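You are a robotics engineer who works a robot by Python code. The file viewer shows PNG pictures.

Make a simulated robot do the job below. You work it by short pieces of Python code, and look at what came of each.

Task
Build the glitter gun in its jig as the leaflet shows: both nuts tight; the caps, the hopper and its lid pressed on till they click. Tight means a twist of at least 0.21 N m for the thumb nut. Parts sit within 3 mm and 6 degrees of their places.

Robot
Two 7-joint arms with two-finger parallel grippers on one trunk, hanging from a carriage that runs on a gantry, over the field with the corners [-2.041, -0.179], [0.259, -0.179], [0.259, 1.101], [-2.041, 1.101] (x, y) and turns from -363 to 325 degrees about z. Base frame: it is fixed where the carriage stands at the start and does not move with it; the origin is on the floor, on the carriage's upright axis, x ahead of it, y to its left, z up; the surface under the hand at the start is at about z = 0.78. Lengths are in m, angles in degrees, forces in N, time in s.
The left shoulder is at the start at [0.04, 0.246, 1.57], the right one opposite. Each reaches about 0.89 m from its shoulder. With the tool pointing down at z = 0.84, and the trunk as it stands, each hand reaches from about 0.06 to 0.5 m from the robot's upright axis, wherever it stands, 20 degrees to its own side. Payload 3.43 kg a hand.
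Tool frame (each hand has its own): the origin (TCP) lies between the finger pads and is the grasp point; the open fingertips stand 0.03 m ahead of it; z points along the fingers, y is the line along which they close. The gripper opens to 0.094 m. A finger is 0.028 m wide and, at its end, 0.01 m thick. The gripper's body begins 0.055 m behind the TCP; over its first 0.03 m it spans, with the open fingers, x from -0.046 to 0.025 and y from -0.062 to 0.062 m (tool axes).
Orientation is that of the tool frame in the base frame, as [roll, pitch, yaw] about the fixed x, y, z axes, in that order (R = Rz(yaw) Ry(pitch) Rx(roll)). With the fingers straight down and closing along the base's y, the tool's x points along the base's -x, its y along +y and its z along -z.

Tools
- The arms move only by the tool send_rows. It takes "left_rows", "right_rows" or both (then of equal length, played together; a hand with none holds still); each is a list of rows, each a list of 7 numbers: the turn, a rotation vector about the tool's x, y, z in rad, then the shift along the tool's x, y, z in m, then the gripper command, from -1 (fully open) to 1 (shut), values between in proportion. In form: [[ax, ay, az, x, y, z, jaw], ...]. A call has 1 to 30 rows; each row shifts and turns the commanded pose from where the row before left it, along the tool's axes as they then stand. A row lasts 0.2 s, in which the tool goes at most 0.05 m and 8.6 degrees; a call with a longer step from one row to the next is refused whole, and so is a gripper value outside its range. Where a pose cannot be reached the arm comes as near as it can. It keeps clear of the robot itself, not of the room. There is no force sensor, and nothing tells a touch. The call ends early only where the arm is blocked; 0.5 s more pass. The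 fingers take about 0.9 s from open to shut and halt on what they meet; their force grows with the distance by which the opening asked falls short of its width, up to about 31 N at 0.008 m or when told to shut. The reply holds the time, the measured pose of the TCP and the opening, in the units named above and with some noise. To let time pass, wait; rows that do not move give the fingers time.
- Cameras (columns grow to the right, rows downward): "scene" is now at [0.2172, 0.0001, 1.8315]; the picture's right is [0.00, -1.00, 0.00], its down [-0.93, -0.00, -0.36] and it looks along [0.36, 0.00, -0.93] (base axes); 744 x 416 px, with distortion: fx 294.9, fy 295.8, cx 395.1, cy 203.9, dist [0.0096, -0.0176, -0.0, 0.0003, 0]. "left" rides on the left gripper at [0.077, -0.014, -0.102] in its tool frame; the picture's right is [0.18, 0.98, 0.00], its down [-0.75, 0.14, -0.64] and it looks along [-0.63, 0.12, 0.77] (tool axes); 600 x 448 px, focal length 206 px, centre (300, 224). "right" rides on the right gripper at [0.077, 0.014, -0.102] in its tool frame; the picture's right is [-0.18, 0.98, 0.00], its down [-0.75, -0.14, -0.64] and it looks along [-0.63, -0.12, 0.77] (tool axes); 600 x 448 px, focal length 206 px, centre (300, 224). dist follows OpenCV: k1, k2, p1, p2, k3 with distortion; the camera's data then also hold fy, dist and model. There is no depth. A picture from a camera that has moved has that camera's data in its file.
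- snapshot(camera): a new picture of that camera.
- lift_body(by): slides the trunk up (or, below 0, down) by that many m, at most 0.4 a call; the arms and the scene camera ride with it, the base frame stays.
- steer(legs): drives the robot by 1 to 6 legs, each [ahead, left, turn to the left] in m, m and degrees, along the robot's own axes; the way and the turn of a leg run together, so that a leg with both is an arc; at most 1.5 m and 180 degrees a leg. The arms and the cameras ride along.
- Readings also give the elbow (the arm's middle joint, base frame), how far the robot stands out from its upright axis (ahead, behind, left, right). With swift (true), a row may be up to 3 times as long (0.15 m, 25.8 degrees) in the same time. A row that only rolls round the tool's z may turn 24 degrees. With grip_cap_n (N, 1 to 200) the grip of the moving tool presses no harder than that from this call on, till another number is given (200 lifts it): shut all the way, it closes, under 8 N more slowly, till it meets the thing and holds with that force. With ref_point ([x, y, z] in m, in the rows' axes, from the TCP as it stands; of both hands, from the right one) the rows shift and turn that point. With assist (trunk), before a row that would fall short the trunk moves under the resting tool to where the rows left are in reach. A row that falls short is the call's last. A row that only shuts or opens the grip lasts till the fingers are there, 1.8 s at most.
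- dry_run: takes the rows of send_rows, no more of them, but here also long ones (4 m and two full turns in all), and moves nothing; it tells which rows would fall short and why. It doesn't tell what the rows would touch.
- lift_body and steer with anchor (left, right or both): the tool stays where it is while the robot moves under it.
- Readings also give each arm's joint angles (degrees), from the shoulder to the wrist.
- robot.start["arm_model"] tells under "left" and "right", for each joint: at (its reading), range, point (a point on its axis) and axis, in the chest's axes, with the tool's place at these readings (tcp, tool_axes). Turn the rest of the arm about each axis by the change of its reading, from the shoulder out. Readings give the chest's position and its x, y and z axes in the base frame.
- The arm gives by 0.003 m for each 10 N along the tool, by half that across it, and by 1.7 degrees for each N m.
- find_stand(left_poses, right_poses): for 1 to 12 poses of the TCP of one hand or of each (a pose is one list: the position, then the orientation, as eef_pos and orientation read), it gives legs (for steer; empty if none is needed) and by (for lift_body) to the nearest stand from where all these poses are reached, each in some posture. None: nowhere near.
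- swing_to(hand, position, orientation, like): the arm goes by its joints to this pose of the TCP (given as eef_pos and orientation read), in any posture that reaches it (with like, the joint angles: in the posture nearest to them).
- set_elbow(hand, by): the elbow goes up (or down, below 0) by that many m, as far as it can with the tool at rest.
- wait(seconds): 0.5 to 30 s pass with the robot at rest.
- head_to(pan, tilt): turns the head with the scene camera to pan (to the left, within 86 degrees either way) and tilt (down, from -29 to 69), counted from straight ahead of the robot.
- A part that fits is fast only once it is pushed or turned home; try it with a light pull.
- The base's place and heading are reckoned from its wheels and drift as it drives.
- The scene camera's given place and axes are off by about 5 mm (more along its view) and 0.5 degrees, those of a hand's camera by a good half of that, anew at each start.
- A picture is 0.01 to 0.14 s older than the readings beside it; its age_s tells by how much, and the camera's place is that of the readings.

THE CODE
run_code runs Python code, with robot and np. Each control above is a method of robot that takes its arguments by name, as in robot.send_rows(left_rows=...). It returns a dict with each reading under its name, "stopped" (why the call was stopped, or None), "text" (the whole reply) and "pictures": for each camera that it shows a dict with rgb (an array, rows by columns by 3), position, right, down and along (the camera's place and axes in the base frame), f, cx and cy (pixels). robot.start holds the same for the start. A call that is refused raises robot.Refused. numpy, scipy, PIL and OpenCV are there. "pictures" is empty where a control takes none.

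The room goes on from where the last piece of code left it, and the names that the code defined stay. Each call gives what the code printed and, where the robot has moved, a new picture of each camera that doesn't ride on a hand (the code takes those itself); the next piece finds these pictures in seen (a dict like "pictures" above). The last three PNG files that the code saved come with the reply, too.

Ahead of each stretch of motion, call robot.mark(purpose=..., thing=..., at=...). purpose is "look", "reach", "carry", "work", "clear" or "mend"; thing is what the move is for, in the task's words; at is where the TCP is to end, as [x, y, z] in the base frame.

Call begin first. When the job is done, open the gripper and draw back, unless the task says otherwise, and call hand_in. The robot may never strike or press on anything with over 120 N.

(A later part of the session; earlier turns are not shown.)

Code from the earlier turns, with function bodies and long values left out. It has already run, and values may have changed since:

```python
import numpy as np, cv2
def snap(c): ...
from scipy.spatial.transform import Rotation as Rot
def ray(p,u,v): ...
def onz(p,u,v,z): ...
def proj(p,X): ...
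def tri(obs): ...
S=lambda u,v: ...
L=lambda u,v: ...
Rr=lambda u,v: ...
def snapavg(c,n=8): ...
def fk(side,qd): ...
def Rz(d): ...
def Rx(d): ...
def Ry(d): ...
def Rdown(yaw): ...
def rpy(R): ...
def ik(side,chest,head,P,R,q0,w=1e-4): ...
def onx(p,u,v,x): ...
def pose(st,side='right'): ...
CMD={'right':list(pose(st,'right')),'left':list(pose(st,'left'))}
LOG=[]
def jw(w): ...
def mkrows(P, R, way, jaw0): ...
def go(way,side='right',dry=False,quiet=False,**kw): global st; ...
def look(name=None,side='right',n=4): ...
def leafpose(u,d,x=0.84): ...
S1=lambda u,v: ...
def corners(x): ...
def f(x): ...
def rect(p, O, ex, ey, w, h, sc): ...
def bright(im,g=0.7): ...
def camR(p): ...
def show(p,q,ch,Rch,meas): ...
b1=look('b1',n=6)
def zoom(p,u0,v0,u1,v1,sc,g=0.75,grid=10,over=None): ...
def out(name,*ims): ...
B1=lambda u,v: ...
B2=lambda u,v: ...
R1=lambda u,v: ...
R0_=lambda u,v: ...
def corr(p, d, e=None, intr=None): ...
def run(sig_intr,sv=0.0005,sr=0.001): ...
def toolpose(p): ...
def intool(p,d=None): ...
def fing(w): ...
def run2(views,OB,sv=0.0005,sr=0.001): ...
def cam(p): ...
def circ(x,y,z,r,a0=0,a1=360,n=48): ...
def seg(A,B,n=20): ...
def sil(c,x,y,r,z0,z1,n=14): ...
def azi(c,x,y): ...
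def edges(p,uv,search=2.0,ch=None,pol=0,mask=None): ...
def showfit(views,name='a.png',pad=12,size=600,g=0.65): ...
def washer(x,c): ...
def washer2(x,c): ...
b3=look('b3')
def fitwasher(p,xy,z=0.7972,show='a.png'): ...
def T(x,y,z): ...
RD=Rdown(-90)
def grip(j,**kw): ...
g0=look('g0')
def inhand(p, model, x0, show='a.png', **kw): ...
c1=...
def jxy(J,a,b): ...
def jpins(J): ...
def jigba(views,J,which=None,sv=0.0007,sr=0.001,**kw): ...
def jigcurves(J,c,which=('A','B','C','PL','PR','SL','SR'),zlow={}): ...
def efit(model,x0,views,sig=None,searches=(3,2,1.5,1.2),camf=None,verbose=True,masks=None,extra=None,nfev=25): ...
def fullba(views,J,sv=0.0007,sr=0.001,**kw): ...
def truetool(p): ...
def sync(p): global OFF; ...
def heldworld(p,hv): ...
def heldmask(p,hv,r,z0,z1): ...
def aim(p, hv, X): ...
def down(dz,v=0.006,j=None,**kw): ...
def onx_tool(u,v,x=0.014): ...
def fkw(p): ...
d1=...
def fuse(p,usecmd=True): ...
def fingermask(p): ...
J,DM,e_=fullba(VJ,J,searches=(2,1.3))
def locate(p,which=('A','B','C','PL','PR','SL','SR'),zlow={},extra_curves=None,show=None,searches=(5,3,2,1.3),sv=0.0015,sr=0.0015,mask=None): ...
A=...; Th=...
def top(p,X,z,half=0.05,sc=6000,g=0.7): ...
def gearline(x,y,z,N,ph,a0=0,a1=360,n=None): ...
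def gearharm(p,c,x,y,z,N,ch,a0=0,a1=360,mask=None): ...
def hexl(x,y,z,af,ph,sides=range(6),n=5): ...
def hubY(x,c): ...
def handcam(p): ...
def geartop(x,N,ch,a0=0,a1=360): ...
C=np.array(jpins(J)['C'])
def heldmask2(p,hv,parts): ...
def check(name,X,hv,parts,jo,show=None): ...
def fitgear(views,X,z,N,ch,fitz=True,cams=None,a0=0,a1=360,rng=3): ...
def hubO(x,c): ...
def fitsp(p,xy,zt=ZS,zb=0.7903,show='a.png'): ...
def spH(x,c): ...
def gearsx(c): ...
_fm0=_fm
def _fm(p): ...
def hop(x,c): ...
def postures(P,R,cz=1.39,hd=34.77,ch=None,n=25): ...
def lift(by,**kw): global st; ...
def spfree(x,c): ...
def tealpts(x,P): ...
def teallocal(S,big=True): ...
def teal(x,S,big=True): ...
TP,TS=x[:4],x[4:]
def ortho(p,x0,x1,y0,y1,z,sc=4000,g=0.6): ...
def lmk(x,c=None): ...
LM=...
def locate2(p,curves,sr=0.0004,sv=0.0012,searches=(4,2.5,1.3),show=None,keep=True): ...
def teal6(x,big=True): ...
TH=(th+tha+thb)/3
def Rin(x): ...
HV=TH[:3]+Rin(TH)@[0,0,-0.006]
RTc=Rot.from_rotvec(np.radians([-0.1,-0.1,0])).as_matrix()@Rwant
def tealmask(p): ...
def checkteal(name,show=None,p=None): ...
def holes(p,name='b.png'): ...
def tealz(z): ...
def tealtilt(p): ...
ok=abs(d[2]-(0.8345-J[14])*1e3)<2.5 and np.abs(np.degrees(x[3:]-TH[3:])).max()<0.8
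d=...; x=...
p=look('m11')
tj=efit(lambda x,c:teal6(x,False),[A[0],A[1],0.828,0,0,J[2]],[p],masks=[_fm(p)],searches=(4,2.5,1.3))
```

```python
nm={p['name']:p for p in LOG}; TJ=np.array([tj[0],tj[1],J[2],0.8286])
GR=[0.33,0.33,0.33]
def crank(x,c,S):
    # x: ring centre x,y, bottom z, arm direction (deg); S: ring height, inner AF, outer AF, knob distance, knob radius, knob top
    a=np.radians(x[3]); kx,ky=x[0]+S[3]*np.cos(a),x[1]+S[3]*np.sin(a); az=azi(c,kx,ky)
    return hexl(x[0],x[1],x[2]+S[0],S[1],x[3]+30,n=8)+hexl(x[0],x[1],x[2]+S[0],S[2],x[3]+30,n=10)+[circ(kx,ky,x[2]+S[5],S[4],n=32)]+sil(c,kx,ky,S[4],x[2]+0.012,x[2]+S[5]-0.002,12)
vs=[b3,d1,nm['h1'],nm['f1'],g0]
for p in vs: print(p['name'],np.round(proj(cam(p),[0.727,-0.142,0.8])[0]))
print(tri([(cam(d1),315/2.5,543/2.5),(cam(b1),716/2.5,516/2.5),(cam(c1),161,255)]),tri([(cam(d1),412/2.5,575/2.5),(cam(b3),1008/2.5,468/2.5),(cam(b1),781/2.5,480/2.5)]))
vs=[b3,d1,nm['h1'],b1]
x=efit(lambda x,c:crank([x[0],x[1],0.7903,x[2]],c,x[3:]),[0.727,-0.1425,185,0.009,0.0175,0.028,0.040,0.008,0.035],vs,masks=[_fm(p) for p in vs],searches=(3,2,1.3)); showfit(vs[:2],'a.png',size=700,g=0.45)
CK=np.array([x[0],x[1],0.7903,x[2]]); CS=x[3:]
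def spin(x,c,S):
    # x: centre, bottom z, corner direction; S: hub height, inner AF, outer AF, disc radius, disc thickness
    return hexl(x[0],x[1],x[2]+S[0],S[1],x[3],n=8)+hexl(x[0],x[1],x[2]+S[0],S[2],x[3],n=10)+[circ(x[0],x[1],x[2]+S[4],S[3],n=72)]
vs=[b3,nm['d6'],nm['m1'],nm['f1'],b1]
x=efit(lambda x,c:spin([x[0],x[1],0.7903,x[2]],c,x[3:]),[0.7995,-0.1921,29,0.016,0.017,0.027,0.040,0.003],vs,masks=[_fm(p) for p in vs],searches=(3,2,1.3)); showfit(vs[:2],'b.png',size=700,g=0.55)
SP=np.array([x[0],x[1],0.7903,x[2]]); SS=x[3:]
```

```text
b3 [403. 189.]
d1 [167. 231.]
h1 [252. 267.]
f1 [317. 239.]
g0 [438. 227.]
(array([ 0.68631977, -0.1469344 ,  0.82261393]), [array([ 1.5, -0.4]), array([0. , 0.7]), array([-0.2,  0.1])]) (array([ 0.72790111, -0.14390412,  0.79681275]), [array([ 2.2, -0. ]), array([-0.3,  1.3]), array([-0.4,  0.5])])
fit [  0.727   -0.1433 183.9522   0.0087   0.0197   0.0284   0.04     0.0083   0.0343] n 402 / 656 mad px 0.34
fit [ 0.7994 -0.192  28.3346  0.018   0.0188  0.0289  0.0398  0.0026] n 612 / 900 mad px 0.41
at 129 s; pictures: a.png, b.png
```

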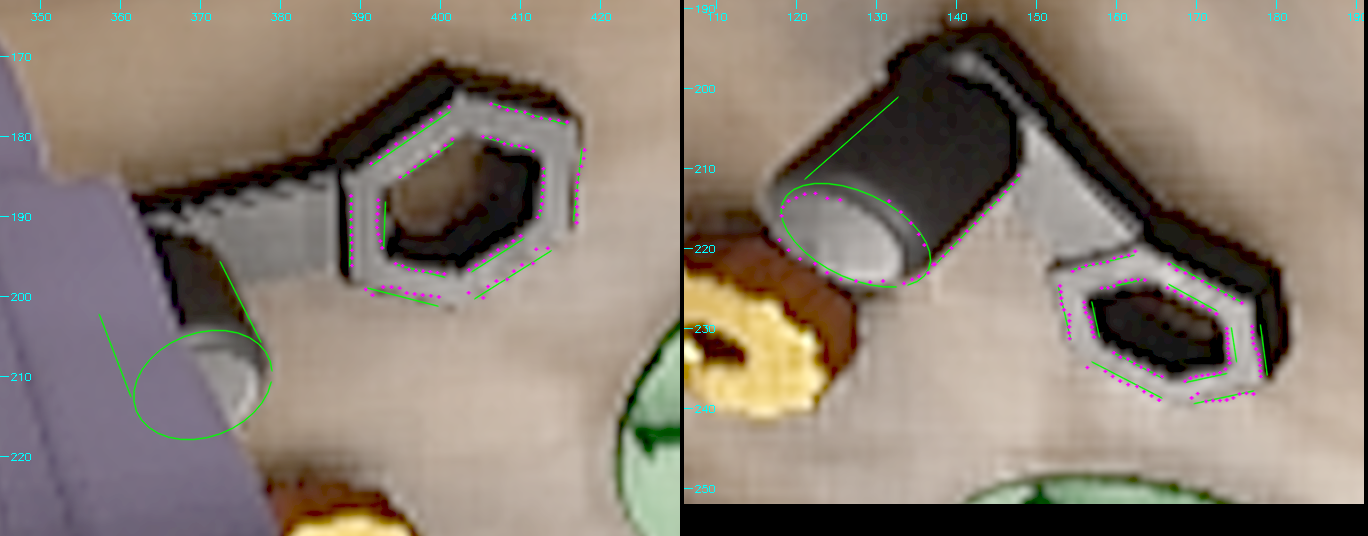

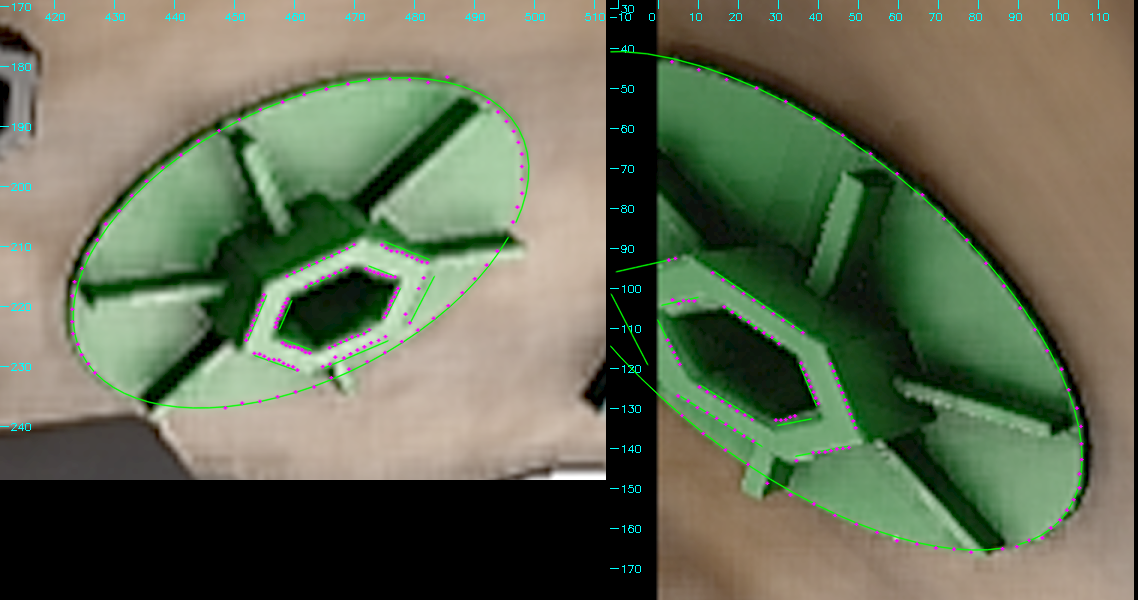

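```python
RK=Rdown(-85.5); OFF=np.array([-0.002,0.0003,-0.002]); KN=np.array([0.6862,-0.1468])
way=[(T(0.9065,-0.0096,0.905),RD,None,0.04),(T(0.885,-0.07,0.92),RD,None),(T(0.85,-0.125,0.915),RD,jw(0.036)),(T(KN[0],KN[1],0.875),RK,None)]
o=go(way,dry=True)
if 'every row' in o['text']:
    robot.mark(purpose='reach',thing='crank',at=[0.686,-0.147,0.834])
    go(way); n1=look('n1'); fuse(n1)
    x=efit(lambda x,c:crank([x[0],x[1],0.7903,x[2]],c,x[3:]),[*CK[[0,1,3]],*CS],[n1],sig=[.003,.003,5,.0007,.001,.001,.002,.001,.001],masks=[_fm(n1)],searches=(3,2,1.3)); showfit([n1],'a.png',size=1000,g=0.45)
```

```text
10 rows: every row is in reach
t 131.7 pos [ 0.6847 -0.1468  0.8755] err mm [-3.5  0.3 -1.5] rot err [0.09 0.11 0.  ] w 0.0366 q [-22.1, -1.3, 15.0, 116.5, 43.1, -96.6, 63.0] chest z 1.3881
n1 cam in cmd [  78.1   10.8 -100.2] in meas [  77.7   14.  -101.6]
fused [ 0.6849 -0.1465  0.8752] spread [0.8 0.3 0.5]
fit [  0.7262  -0.1427 184.4059   0.009    0.0192   0.0287   0.0407   0.0092   0.0336] n 128 / 164 mad px 0.26
at 132 s; pictures: scene, a.png
```

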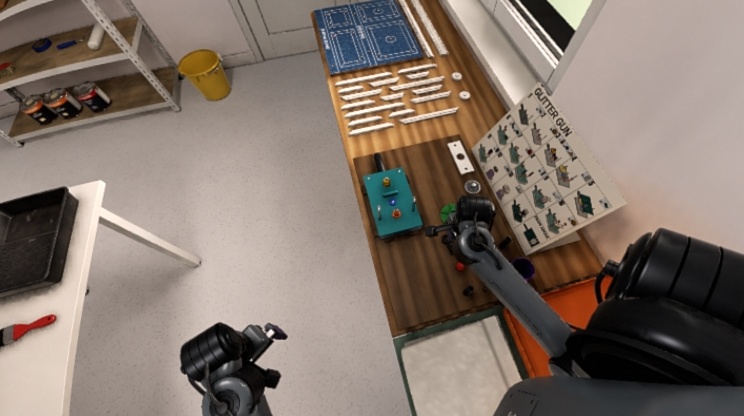

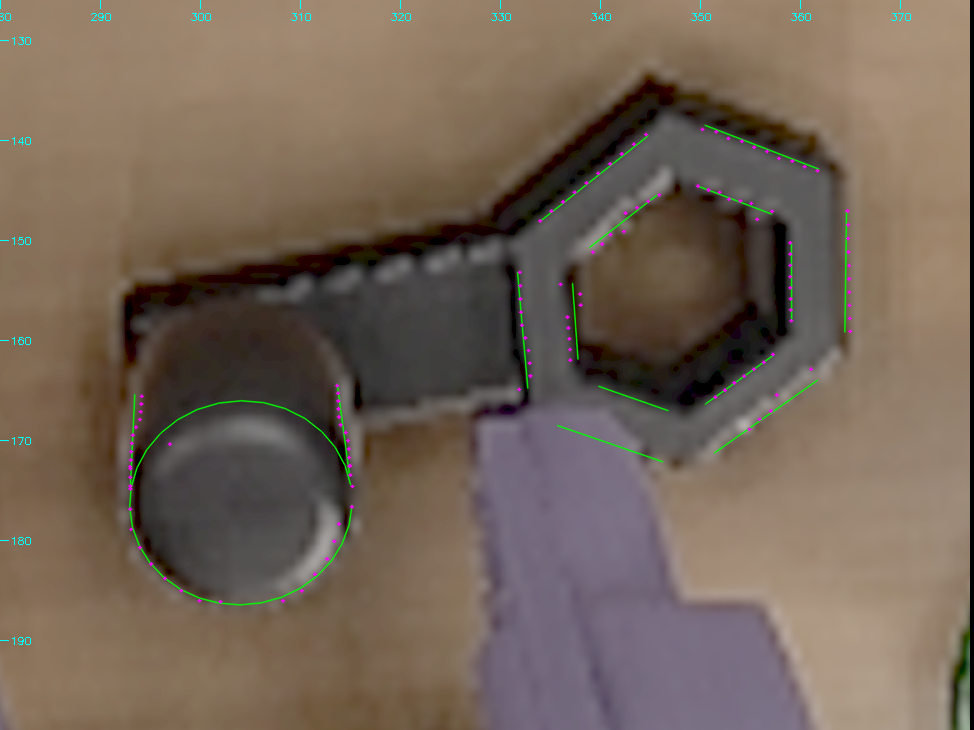

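```python
CK=np.array([x[0],x[1],0.7903,x[2]]); CS=x[3:].copy(); KN=CK[:2]+CS[3]*np.array([np.cos(np.radians(CK[3])),np.sin(np.radians(CK[3]))])
go([(T(KN[0],KN[1],0.847),RK,None,0.03),(T(KN[0],KN[1],0.835),RK,None,0.008)])
n2=look('n2'); fuse(n2); zb=0.7903-truetool(n2)[0][2]
ch0=inhand(n2,lambda x,c:crank([x[0],x[1],zb,x[2]],c,CS),[0,0.0407,270],masks=[_fm(n2)],searches=(4,2,1.3),show=None)
if abs(ch0[0])<0.003 and abs(ch0[1]-0.0407)<0.003:
    grip(1.0); n3=look('n3')
    ch1=inhand(n3,lambda x,c:crank([x[0],x[1],zb,x[2]],c,CS),ch0,masks=[_fm(n3)],searches=(4,2,1.3),show=None); showfit([n3],'a.png',size=900,g=0.45)
    ch2=inhand(n3,lambda x,c:crank([x[0],x[1],x[3],x[2]],c,CS),[*ch1,zb],masks=[_fm(n3)],searches=(2,1.3),show=None); print(zb)
```

```text
t 132.8 pos [ 0.686  -0.1445  0.836 ] err mm [-3.   1.9 -0.8] rot err [ 0.09  0.11 -0.1 ] w 0.0366 q [-18.6, -7.4, 19.5, 109.5, 42.1, -89.4, 57.5] chest z 1.3881
n2 cam in cmd [  79.    12.9 -100.7] in meas [  77.1   15.4 -101.4]
fused [ 0.6865 -0.1448  0.8355] spread [0.6 0.7 0.7]
fit [ -0.0011   0.041  272.4768] n 64 / 164 mad px 0.37
t 133.5 pos [ 0.686  -0.1448  0.8359] err mm [-3.   1.6 -0.9] rot err [ 0.09  0.11 -0.1 ] w 0.0185 q [-18.6, -7.4, 19.5, 109.5, 42.1, -89.4, 57.5] chest z 1.3881
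n3 cam in cmd [  78.7   12.8 -100.6] in meas [  77.1   15.4 -101.4]
fit [  0.0016   0.041  270.1075] n 76 / 164 mad px 0.33
fit [  0.0014   0.0409 270.0068  -0.0448] n 76 / 164 mad px 0.31
-0.045159446911895884
at 134 s; pictures: scene, a.png
```

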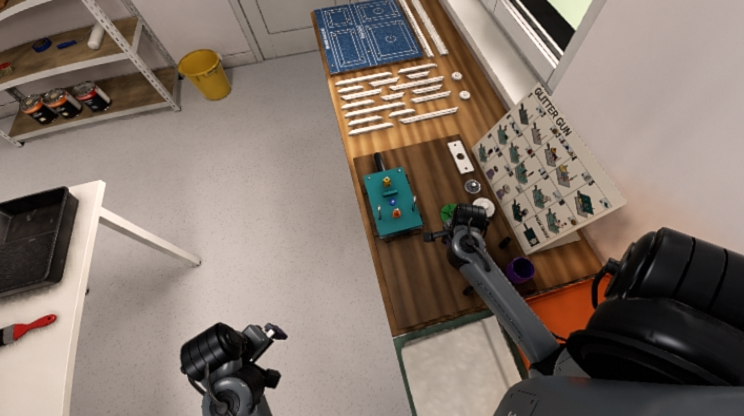

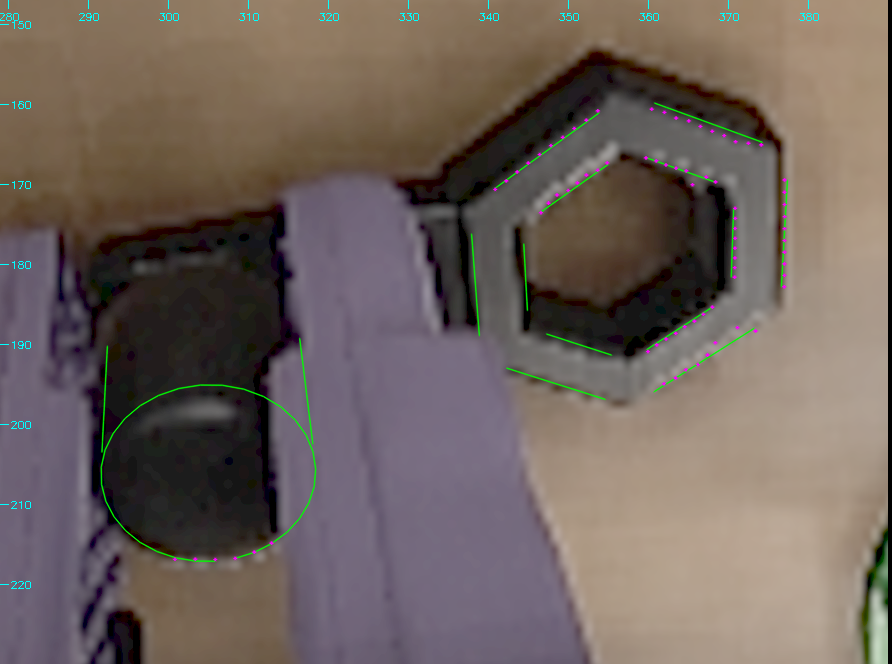

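```python
HV=np.array([0.0015,0.041,-0.045]); R90=Rdown(90); OFF=np.array([-0.002,0.0005,-0.0025])
def tealx(c):
    o=teallocal(TS,False); o=o[:4]+o[6:]; return [(tealpts(TJ,k),dict(ch=[-0.9,0.6,0.6])) for k in o]
JT=dict(which=('A','C','PL','PR'),zlow={'C':0.855,'A':0.852,'PL':0.831,'PR':0.831},extra_curves=tealx,sr=0.0005)
def crankmask(p):
    return heldmask(p,HV,0.0175,HV[2],HV[2]+0.01)|heldmask(p,[0,0.013,0],0.016,HV[2],HV[2]+0.008)|heldmask(p,[0,0,0],0.011,HV[2],HV[2]+0.035)
X=Th(C+[0,0,0.005],R90,HV); print(X)
way=[(T(0.686,-0.146,0.875),RK,None,0.04),(T(0.77,-0.155,0.92),Rdown(-35),None,None,8.4),(T(0.89,-0.135,0.93),Rdown(32),None,None,8.4),(X+[0,0,0.016],R90,None,None,8.4),(X,R90,None,0.01)]
o=go(way,dry=True)
if 'every row' in o['text']:
    robot.mark(purpose='carry',thing='crank',at=[0.9905,-0.014,0.886])
    go(way); p=look('n4'); p['mask']=crankmask(p); locate(p,**JT,show='a.png'); print((heldworld(p,HV)-C)*1e3)
    ch3=inhand(p,lambda x,c:crank([x[0],x[1],zb,x[2]],c,CS),ch1,masks=[_fm(p)],searches=(2,1.3),show=None); showfit([p],'b.png',size=900,g=0.55)
```

```text
[ 0.99248111 -0.01451206  0.91755347]
26 rows: right hand would fall short: row 13, 14, 15, 16, 17, 18, 19, 20, 21, 22, 23, 24 (row 13: the arm would meet the robot's body; short by 0.004 m and 2.0 degrees; another posture of the arm reaches the last pose; with assist the robot looks for a place from which the rows are in reach)
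at 134 s; pictures: scene
```

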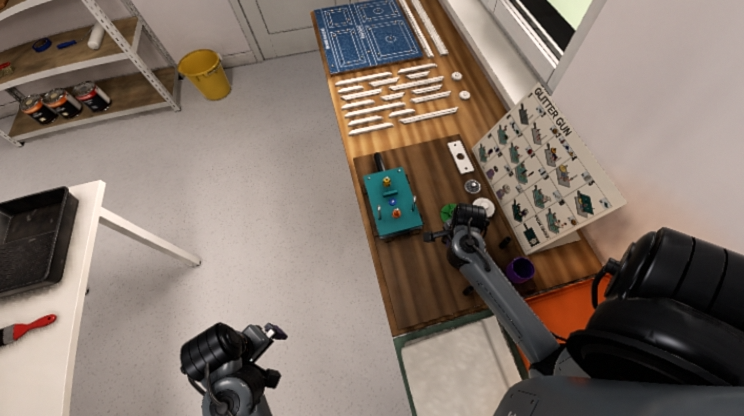

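```python
way=[(T(0.686,-0.146,0.872),RK,None,0.04),(T(0.80,-0.16,0.885),Rdown(-62),None,None,8.4),(T(0.94,-0.155,0.888),Rdown(-12),None,None,8.4),(T(0.985,-0.10,0.905),Rdown(48),None,None,8.4),(X+[0,0,0.006],R90,None,None,8.4),(X,R90,None,0.01)]
o=go(way,dry=True)
if 'every row' in o['text']:
    robot.mark(purpose='carry',thing='crank',at=[0.9905,-0.014,0.886])
    go(way); p=look('n4'); p['mask']=crankmask(p); locate(p,**JT,show='a.png'); print((heldworld(p,HV)-C)*1e3)
    ch3=inhand(p,lambda x,c:crank([x[0],x[1],zb,x[2]],c,CS),ch1,masks=[_fm(p)],searches=(2,1.3),show=None); showfit([p],'b.png',size=900,g=0.55)
```

```text
24 rows: every row is in reach
t 138.8 pos [ 0.9896 -0.014   0.9162] err mm [-2.9  0.5 -1.4] rot err [ 0.2  0.2 -0.3] w 0.0185 q [35.2, 15.0, 19.9, 51.4, -34.8, -89.3, -45.0] chest z 1.3881
n4 cam in cmd [ 77.9  15.8 -98.9] in meas [  78.1   12.8 -100.5]
locate [ 0.01 -0.04 -0.06] [-0.11  3.03  0.1 ] n 247 mad 0.4 tool [ 0.9908 -0.0121  0.915 ] -cmd [-1.7  2.5 -2.5]
[0.16473223 2.26978394 5.13046096]
fit [  0.0017   0.0405 270.2056] n 83 / 164 mad px 0.3
at 139 s; pictures: scene, a.png, b.png
```

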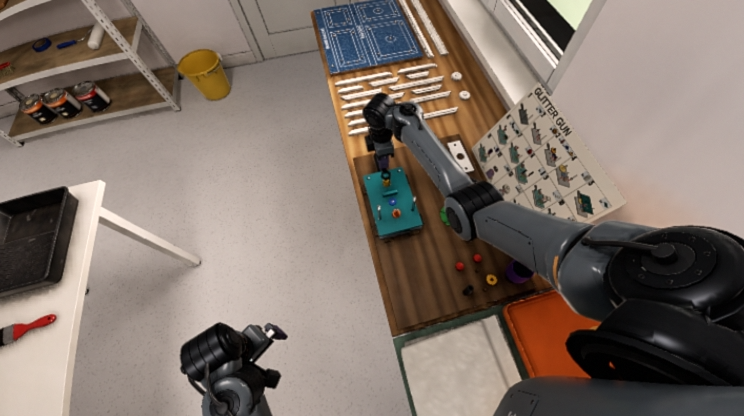

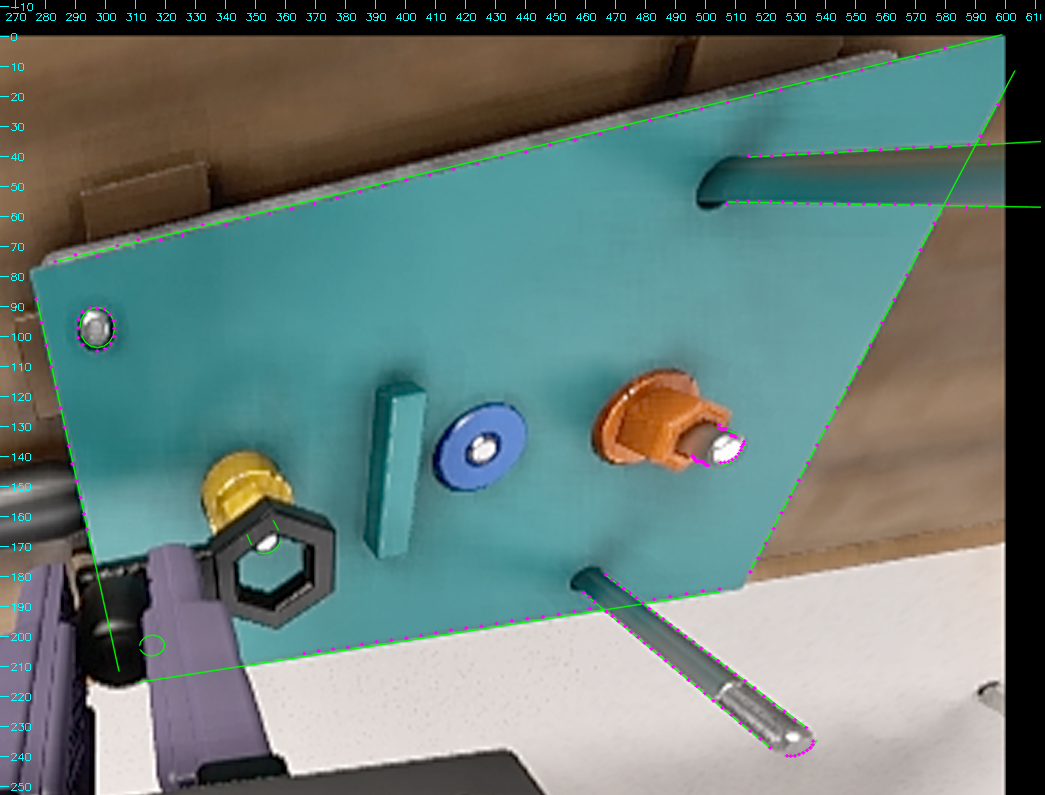

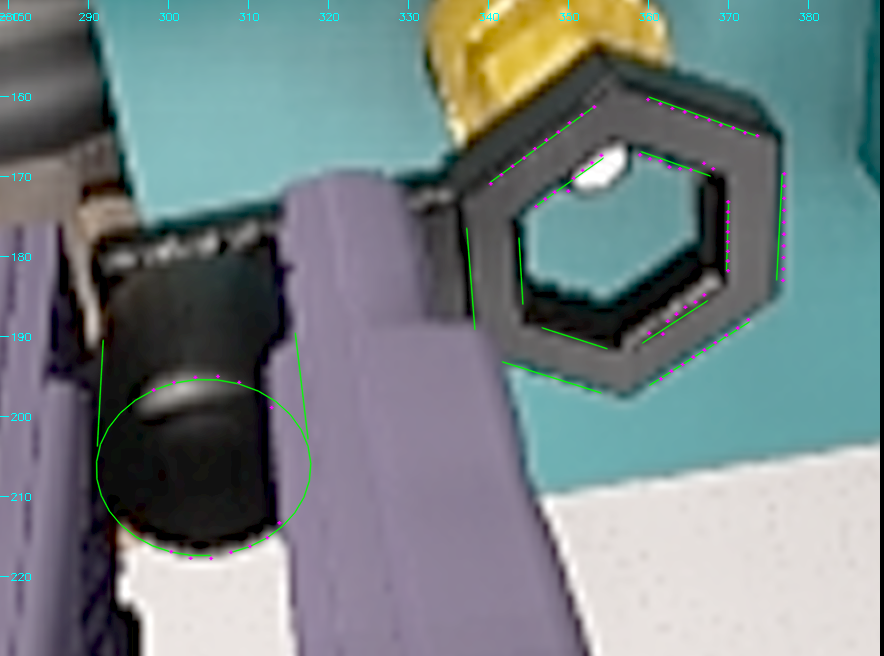

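```python
HV[:2]=[0.0016,0.0407]; n4=p
def hexpost(c,X,z0,z1,af,ph):
    # silhouette and base lines of an upright hexagon as seen from c
    az=azi(c,X[0],X[1]); near=[k for k in range(6) if np.cos(np.radians(30+60*k+30-az))>0.3]; far=[k for k in range(6) if np.cos(np.radians(30+60*k+30-az))<-0.3]
    return hexl(X[0],X[1],z0,af,ph,sides=near,n=8)+hexl(X[0],X[1],z1,af,ph,sides=far,n=8)+hexl(X[0],X[1],z1+0.0015,0.0089,ph,sides=near,n=5)
m11=nm['m11']
hy=efit(lambda x,c:hexpost(c,C,x[0],x[1],x[2],x[3]),[0.843,0.852,0.0165,30],[m11,nm['m10']],searches=(1.5,1.2),sig=[.002,.002,.001,10]); showfit([m11],'a.png',size=600,g=0.8)
ho=efit(lambda x,c:hexpost(c,A,x[0],x[1],x[2],x[3]),[0.833,0.849,0.0165,30],[m11,n4],searches=(1.5,1.2),sig=[.002,.002,.001,10]); showfit([m11,n4],'b.png',size=600,g=0.8)
go([(aim(n4,HV,C+[0,0,-0.003]),R90,None,0.01),(aim(n4,HV,[C[0],C[1],0.856]),R90,None,0.004)])
p=look('n5'); p['mask']=crankmask(p); locate(p,**JT); print((heldworld(p,HV)-[C[0],C[1],0.854])*1e3)
out('c.png',zoom(p,320,140,400,215,12))
```

```text
fit [ 0.8449  0.8528  0.016  29.7161] n 120 / 126 mad px 0.31
fit [ 0.8331  0.8482  0.0165 30.7459] n 78 / 84 mad px 0.4
t 139.8 pos [ 0.9891 -0.0166  0.8999] err mm [-2.9  0.3 -3.5] rot err [ 0.2  0.2 -0.3] w 0.0185 q [35.0, 15.8, 18.4, 49.0, -33.8, -86.5, -45.3] chest z 1.3881
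n5 cam in cmd [ 77.   17.7 -98. ] in meas [  77.    14.8 -101.7]
locate [ 0.   -0.04 -0.1 ] [1.17 2.28 0.63] n 235 mad 0.39 tool [ 0.9898 -0.0145  0.9003] -cmd [-2.3  2.4 -3. ]
[-0.59374518 -0.06995993  1.49901628]
at 140 s; pictures: scene, a.png, b.png, c.png
```

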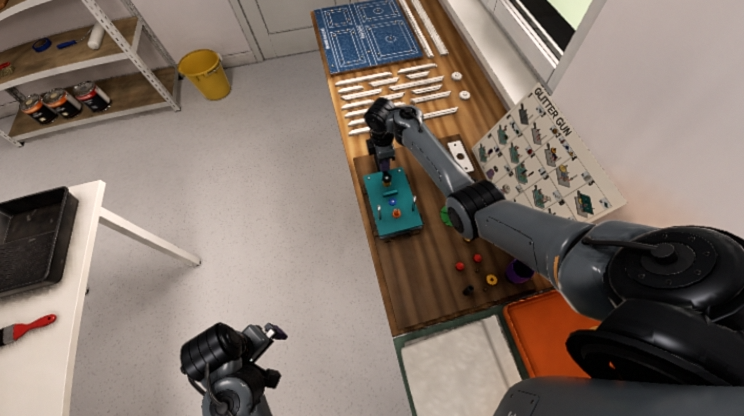

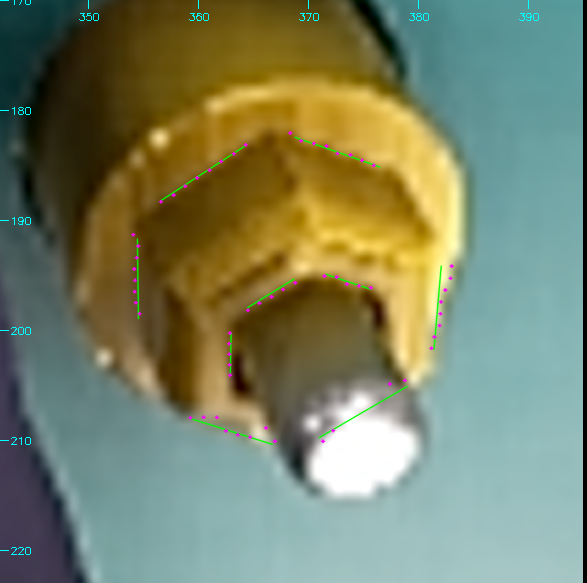

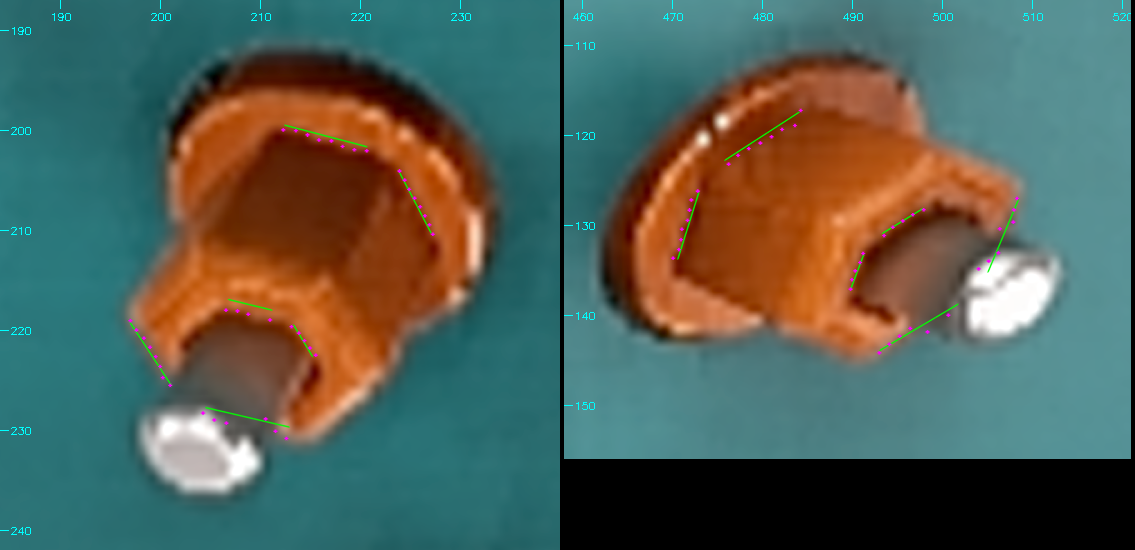

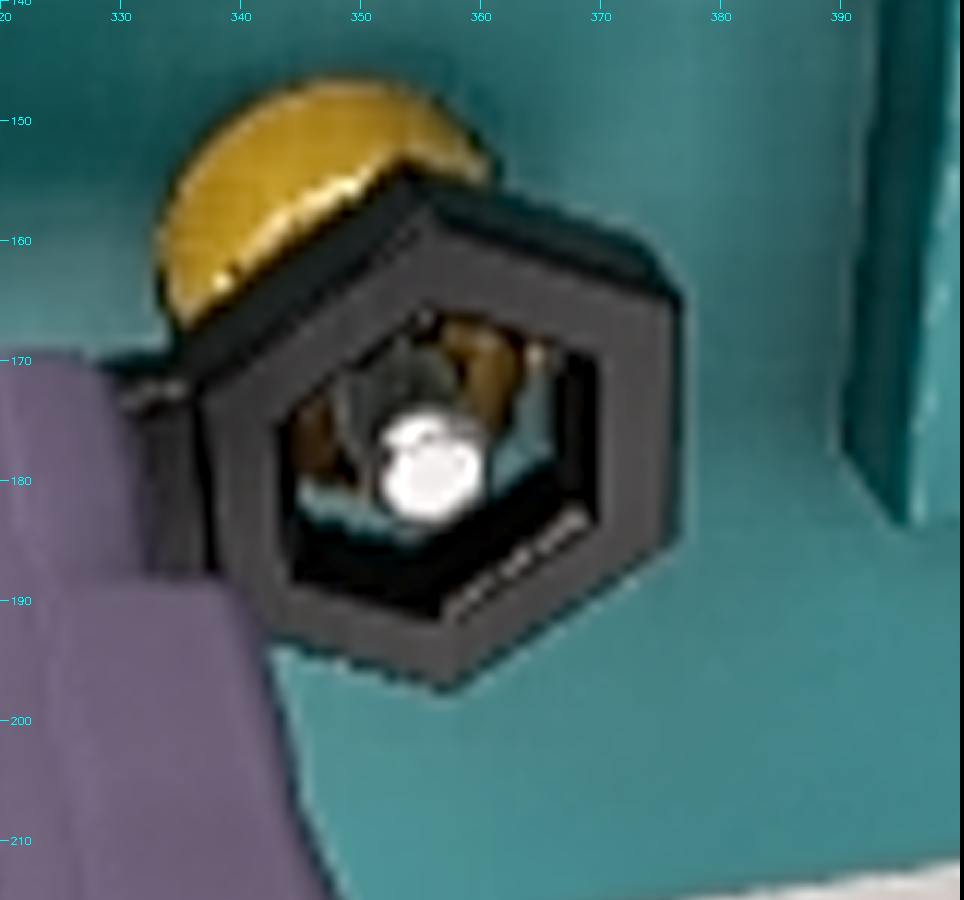

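```python
go([(aim(p,HV,[C[0]+0.0001,C[1],0.8545]),R90,None),(aim(p,HV,[C[0]+0.0001,C[1],0.8443]),R90,None,0.004)])
p=look('n6'); p['mask']=crankmask(p); locate(p,**JT); d=(heldworld(p,HV)-[C[0],C[1],0.845])*1e3; print(d); n6=p
ch4=inhand(p,lambda x,c:crank([x[0],x[1],x[3],x[2]],c,CS),[*ch1,zb],masks=[_fm(p)],searches=(2,1.3),show=None)
if d[2]<2 and abs(ch4[3]-zb)<0.002:
    robot.mark(purpose='clear',thing='crank',at=[0.9905,-0.014,0.93])
    grip(jw(0.030)); p=look('n7'); p['mask']=crankmask(p); locate(p,**JT)
    cj=efit(lambda x,c:crank(x,c,CS),[C[0],C[1],0.845,0],[p],masks=[_fm(p)],searches=(3,2,1.3))
out('c.png',zoom(n6,280,140,400,225,6,0.55),zoom(p,280,140,400,225,6,0.55))
```

```text
t 141.0 pos [ 0.9901 -0.0154  0.8899] err mm [-2.6  1.4 -2.3] rot err [ 0.2  0.2 -0.3] w 0.0185 q [35.5, 16.4, 17.0, 46.4, -32.7, -84.2, -45.7] chest z 1.3881
n6 cam in cmd [ 76.9  17.7 -99.1] in meas [  78.    15.  -101.6]
locate [ 0.   -0.   -0.07] [1.04 2.22 0.  ] n 233 mad 0.31 tool [ 0.9906 -0.0142  0.8898] -cmd [-2.1  2.7 -2.4]
[ 0.30576703  0.40556036 -0.10919602]
fit [  0.0015   0.0404 269.9584  -0.0445] n 82 / 164 mad px 0.3
t 141.7 pos [ 0.9902 -0.0154  0.8899] err mm [-2.5  1.4 -2.3] rot err [ 0.2  0.2 -0.3] w 0.0307 q [35.5, 16.4, 16.9, 46.4, -32.7, -84.1, -45.7] chest z 1.3881
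n7 cam in cmd [ 76.9  17.6 -99. ] in meas [  78.    15.  -101.5]
locate [ 0.    0.   -0.09] [ 0.93  2.29 -0.05] n 236 mad 0.29 tool [ 0.9906 -0.0141  0.8896] -cmd [-2.1  2.7 -2.6]
fit [ 0.9497 -0.0143  0.8451 -1.5009] n 47 / 164 mad px 0.33
at 142 s; pictures: scene, c.png
```

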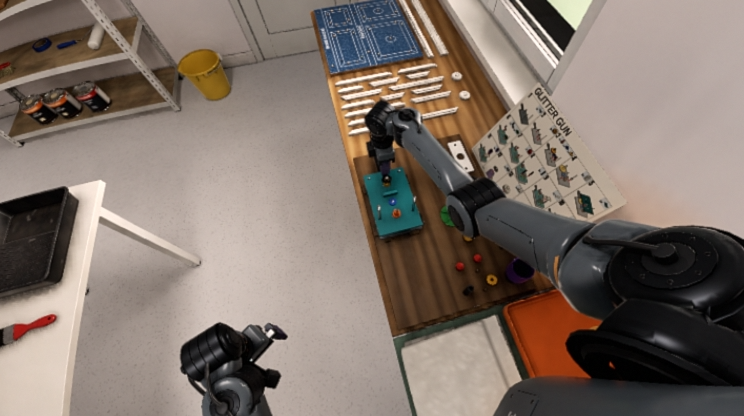

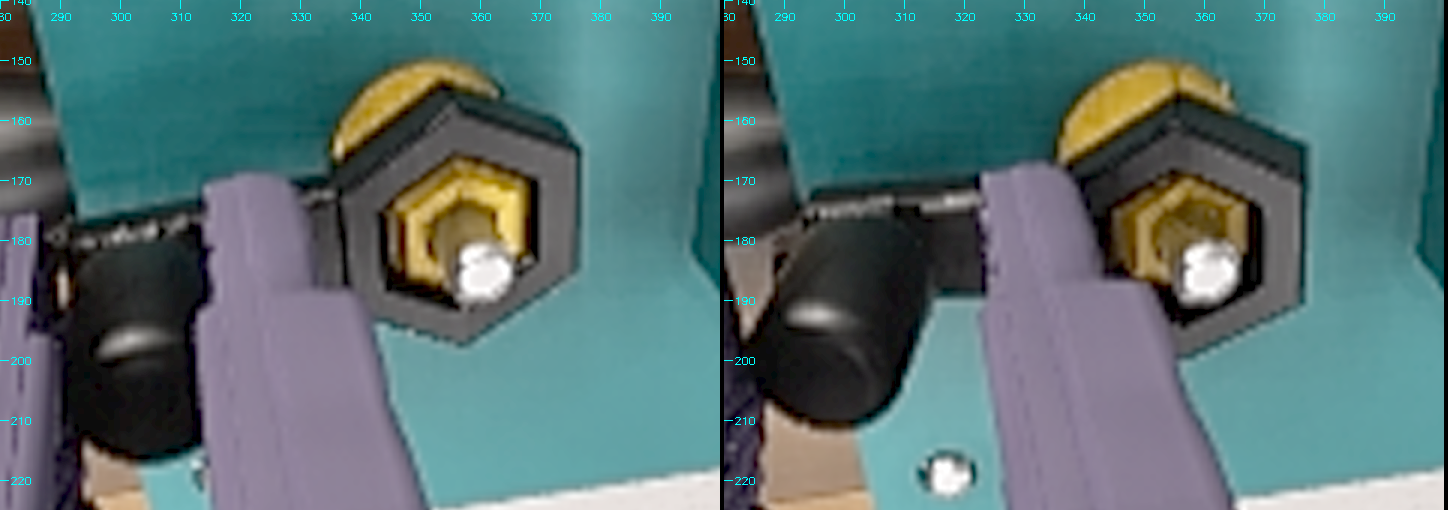

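```python
n7=p
def crank6(x,c,S=None):
    S=CS if S is None else S
    R=Rot.from_rotvec(np.radians([x[4],x[5],0])).as_matrix()@Rz(x[3]); o=np.array(x[:3])
    cl=dict(position=R.T@(np.array(c['position'])-o))
    ks=crank([0,0,0,0],cl,S)
    az=azi(cl,0,0); near=[k for k in range(6) if np.cos(np.radians(60+60*k-az))>0.3 and k!=5]
    ks+=hexl(0,0,0,S[2],30,sides=near,n=10)
    sg=np.sign(cl['position'][1]); ks+=[seg([0.017,sg*0.007,0],[0.047,sg*0.007,0],16)]
    return [k@R.T+o for k in ks]
xa=efit(crank6,[C[0],C[1],0.845,0,0,0],[n6],masks=[_fm0(n6)],searches=(2,1.3)); ova=efit.over[0]
xb=efit(crank6,[C[0],C[1],0.846,0,2,9],[n7],masks=[_fm0(n7)],searches=(4,3,2,1.3)); ovb=efit.over[0]
out('c.png',zoom(n6,280,140,390,225,7,0.55,over=ova),zoom(n7,280,140,390,225,7,0.55,over=ovb))
q=snapavg('right',4); print(np.abs(q['rgbf']-n7['rgbf'])[140:225,280:390].mean())
```

```text
fit [ 0.9497 -0.0134  0.846   2.1089 -3.2681  3.9437] n 112 / 200 mad px 0.34
fit [ 0.95   -0.0125  0.849  -0.9774  8.6976  7.1123] n 93 / 200 mad px 0.29
1.0495722
at 142 s; pictures: c.png
```

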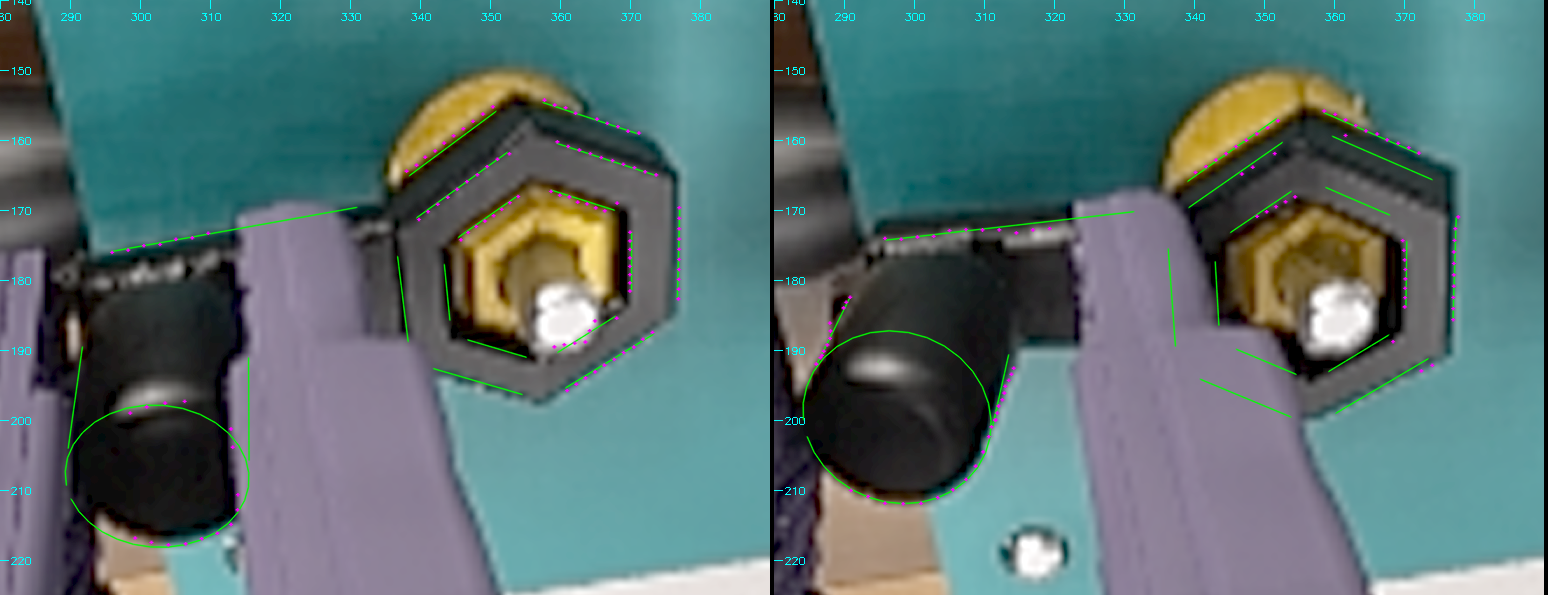

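```python
grip(jw(0.044)); p=look('n8'); p['mask']=crankmask(p); locate(p,**JT); n8=p
out('c.png',zoom(n7,265,140,390,225,6,0.55),zoom(n8,265,140,390,225,6,0.55))
```

```text
t 142.7 pos [ 0.9902 -0.0154  0.8899] err mm [-2.5  1.4 -2.3] rot err [ 0.2  0.2 -0.3] w 0.0445 q [35.5, 16.4, 16.9, 46.4, -32.6, -84.1, -45.7] chest z 1.3881
n8 cam in cmd [ 76.9  17.5 -99. ] in meas [  78.    14.9 -101.5]
locate [-0.    0.   -0.08] [ 0.94  2.3  -0.  ] n 235 mad 0.29 tool [ 0.9907 -0.0141  0.8897] -cmd [-2.   2.7 -2.5]
at 143 s; pictures: scene, c.png
```

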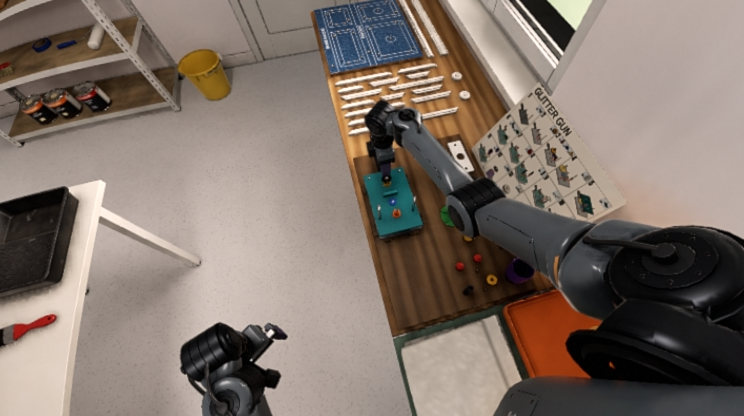

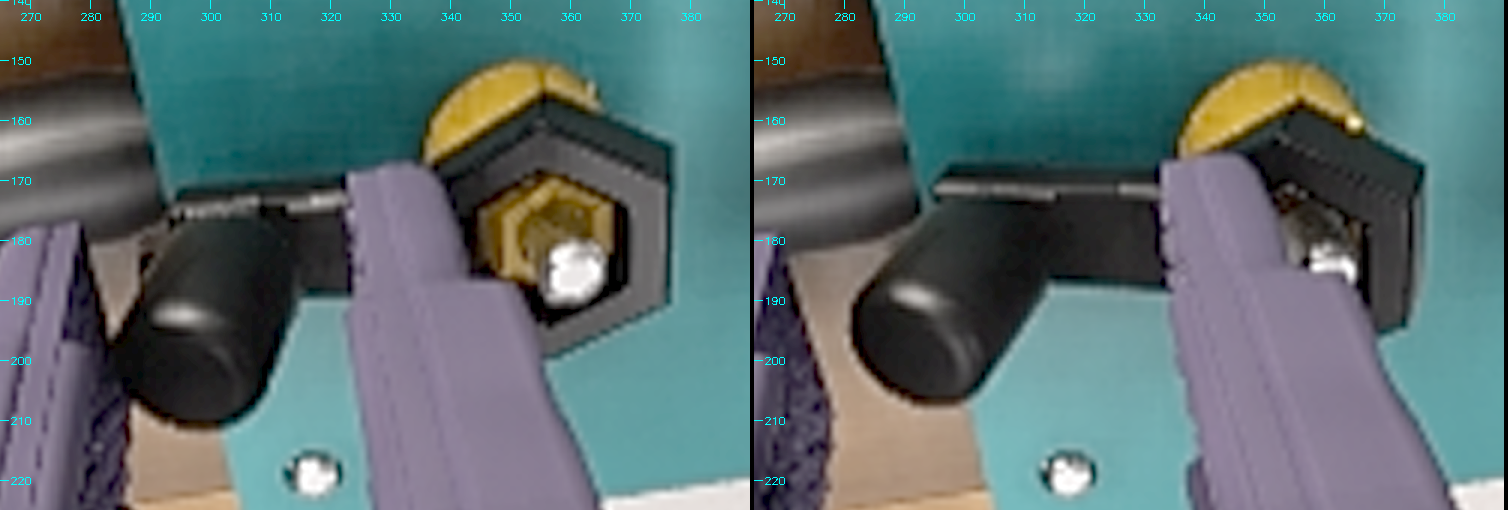

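```python
go([(CMD['right'][0]+[0,0,0.035],R90,None,0.018)])
p=look('n9'); p['mask']=heldmask(p,[0,0.02,0],0.04,-0.09,-0.05); locate(p,**JT); n9=p
best=None
for t_ in (18,22,26):
    th_=np.radians(t_); x0=[C[0]+0.012-0.012*np.cos(th_),C[1],0.845+0.012*np.sin(th_),0,0,t_]
    x=efit(crank6,x0,[n9],masks=[_fm0(n9)],searches=(2.5,1.5,1.2),sig=[.002,.001,.001,3,3,5])
    if best is None or efit.cost<best[0]: best=(efit.cost,x,efit.over[0])
out('c.png',zoom(n9,280,120,380,205,7,0.5),zoom(n9,280,120,380,205,7,0.5,over=best[2]))
```

```text
t 143.6 pos [ 0.9894 -0.0167  0.9253] err mm [-3.3  0.1 -1.9] rot err [ 0.2  0.1 -0.3] w 0.0445 q [35.0, 14.5, 21.5, 53.5, -36.2, -91.5, -44.5] chest z 1.3881
n9 cam in cmd [ 76.6  16.1 -99.4] in meas [  76.4   12.6 -101.5]
locate [-0.   -0.06 -0.03] [-0.17  1.46  0.61] n 244 mad 0.36 tool [ 0.991  -0.0147  0.9257] -cmd [-1.7  2.1 -1.5]
fit [ 0.9494 -0.0116  0.8498  1.512   3.1479 23.8596] n 144 / 210 mad px 0.38
fit [ 0.9495 -0.0123  0.8498 -0.6292 -1.7913 23.4507] n 147 / 210 mad px 0.33
fit [ 0.9495 -0.0131  0.8515  2.135  -2.1732 28.9093] n 139 / 210 mad px 0.35
at 144 s; pictures: scene, c.png
```

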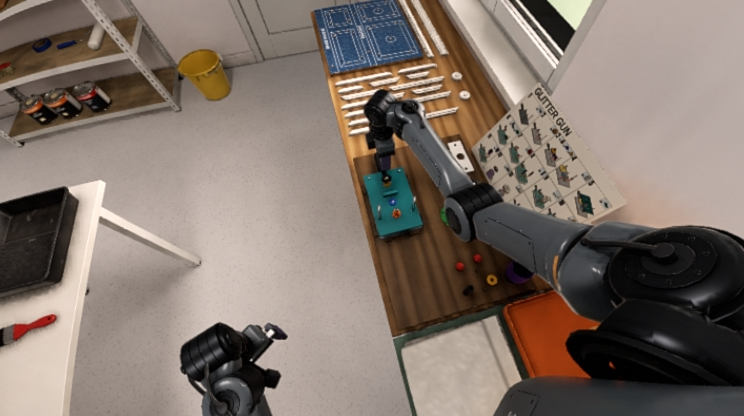

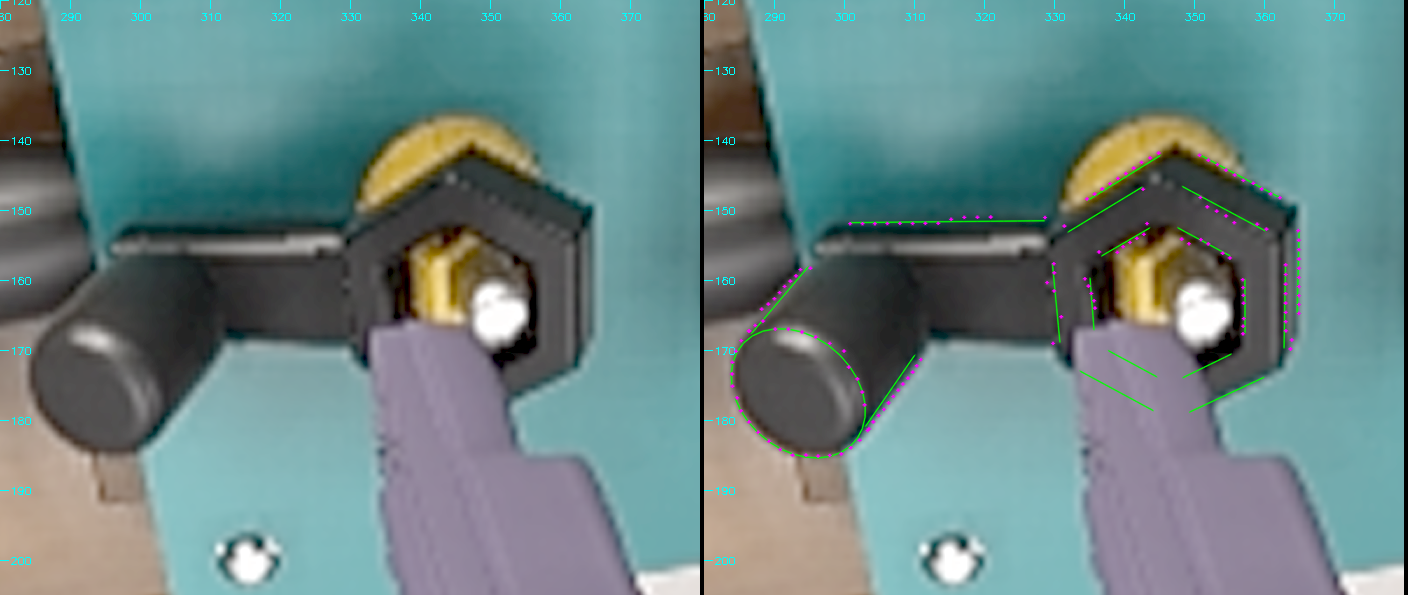

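```python
RS=Rdown(88.4); OFF=np.array([-0.002,0.0015,-0.002])
way=[(T(0.955,-0.09,0.92),R90,None),(T(SP[0],SP[1],0.878),RS,jw(0.048))]
o=go(way+[(T(SP[0],SP[1],0.83),RS,None,0.02)],dry=True)
if 'every row' in o['text']:
    robot.mark(purpose='reach',thing='spinner',at=[0.799,-0.192,0.832])
    go(way); o1_=look('o1'); fuse(o1_)
    def vanes(x,c,hv,hw=0.0012):
        o=[]
        for k in range(6):
            a=np.radians(x[3]-30+60*k); u=np.array([np.cos(a),np.sin(a),0]); n_=np.array([-np.sin(a),np.cos(a),0]); O=np.array([x[0],x[1],x[2]+hv])
            o+=[seg(O+0.018*u+s_*hw*n_,O+0.037*u+s_*hw*n_,8) for s_ in(-1,1)]
        return o
    x=efit(lambda x,c:spin([x[0],x[1],0.7903,x[2]],c,x[3:8])+vanes([x[0],x[1],0.7903,x[2]],c,x[8]),[*SP[[0,1,3]],*SS,0.009],[o1_],sig=[.003,.003,5,.001,.001,.001,.0005,.0005,.003],masks=[_fm(o1_)],searches=(3,2,1.3)); showfit([o1_],'a.png',size=1000,g=0.55)
```

```text
10 rows: every row is in reach
t 145.5 pos [ 0.7967 -0.1915  0.8799] err mm [-4.7  2.  -0.1] rot err [ 0.5  -0.01 -0.  ] w 0.0485 q [7.1, -6.0, 58.6, 97.8, -54.1, -100.9, -58.4] chest z 1.3881
o1 cam in cmd [  77.1   17.6 -101.1] in meas [  78.    12.9 -101.9]
fused [ 0.7979 -0.1924  0.8793] spread [1.  0.7 1.1]
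fit [ 0.8    -0.1925 29.1438  0.0178  0.0194  0.0282  0.0398  0.0026  0.0082] n 259 / 276 mad px 0.26
at 145 s; pictures: scene, a.png
```

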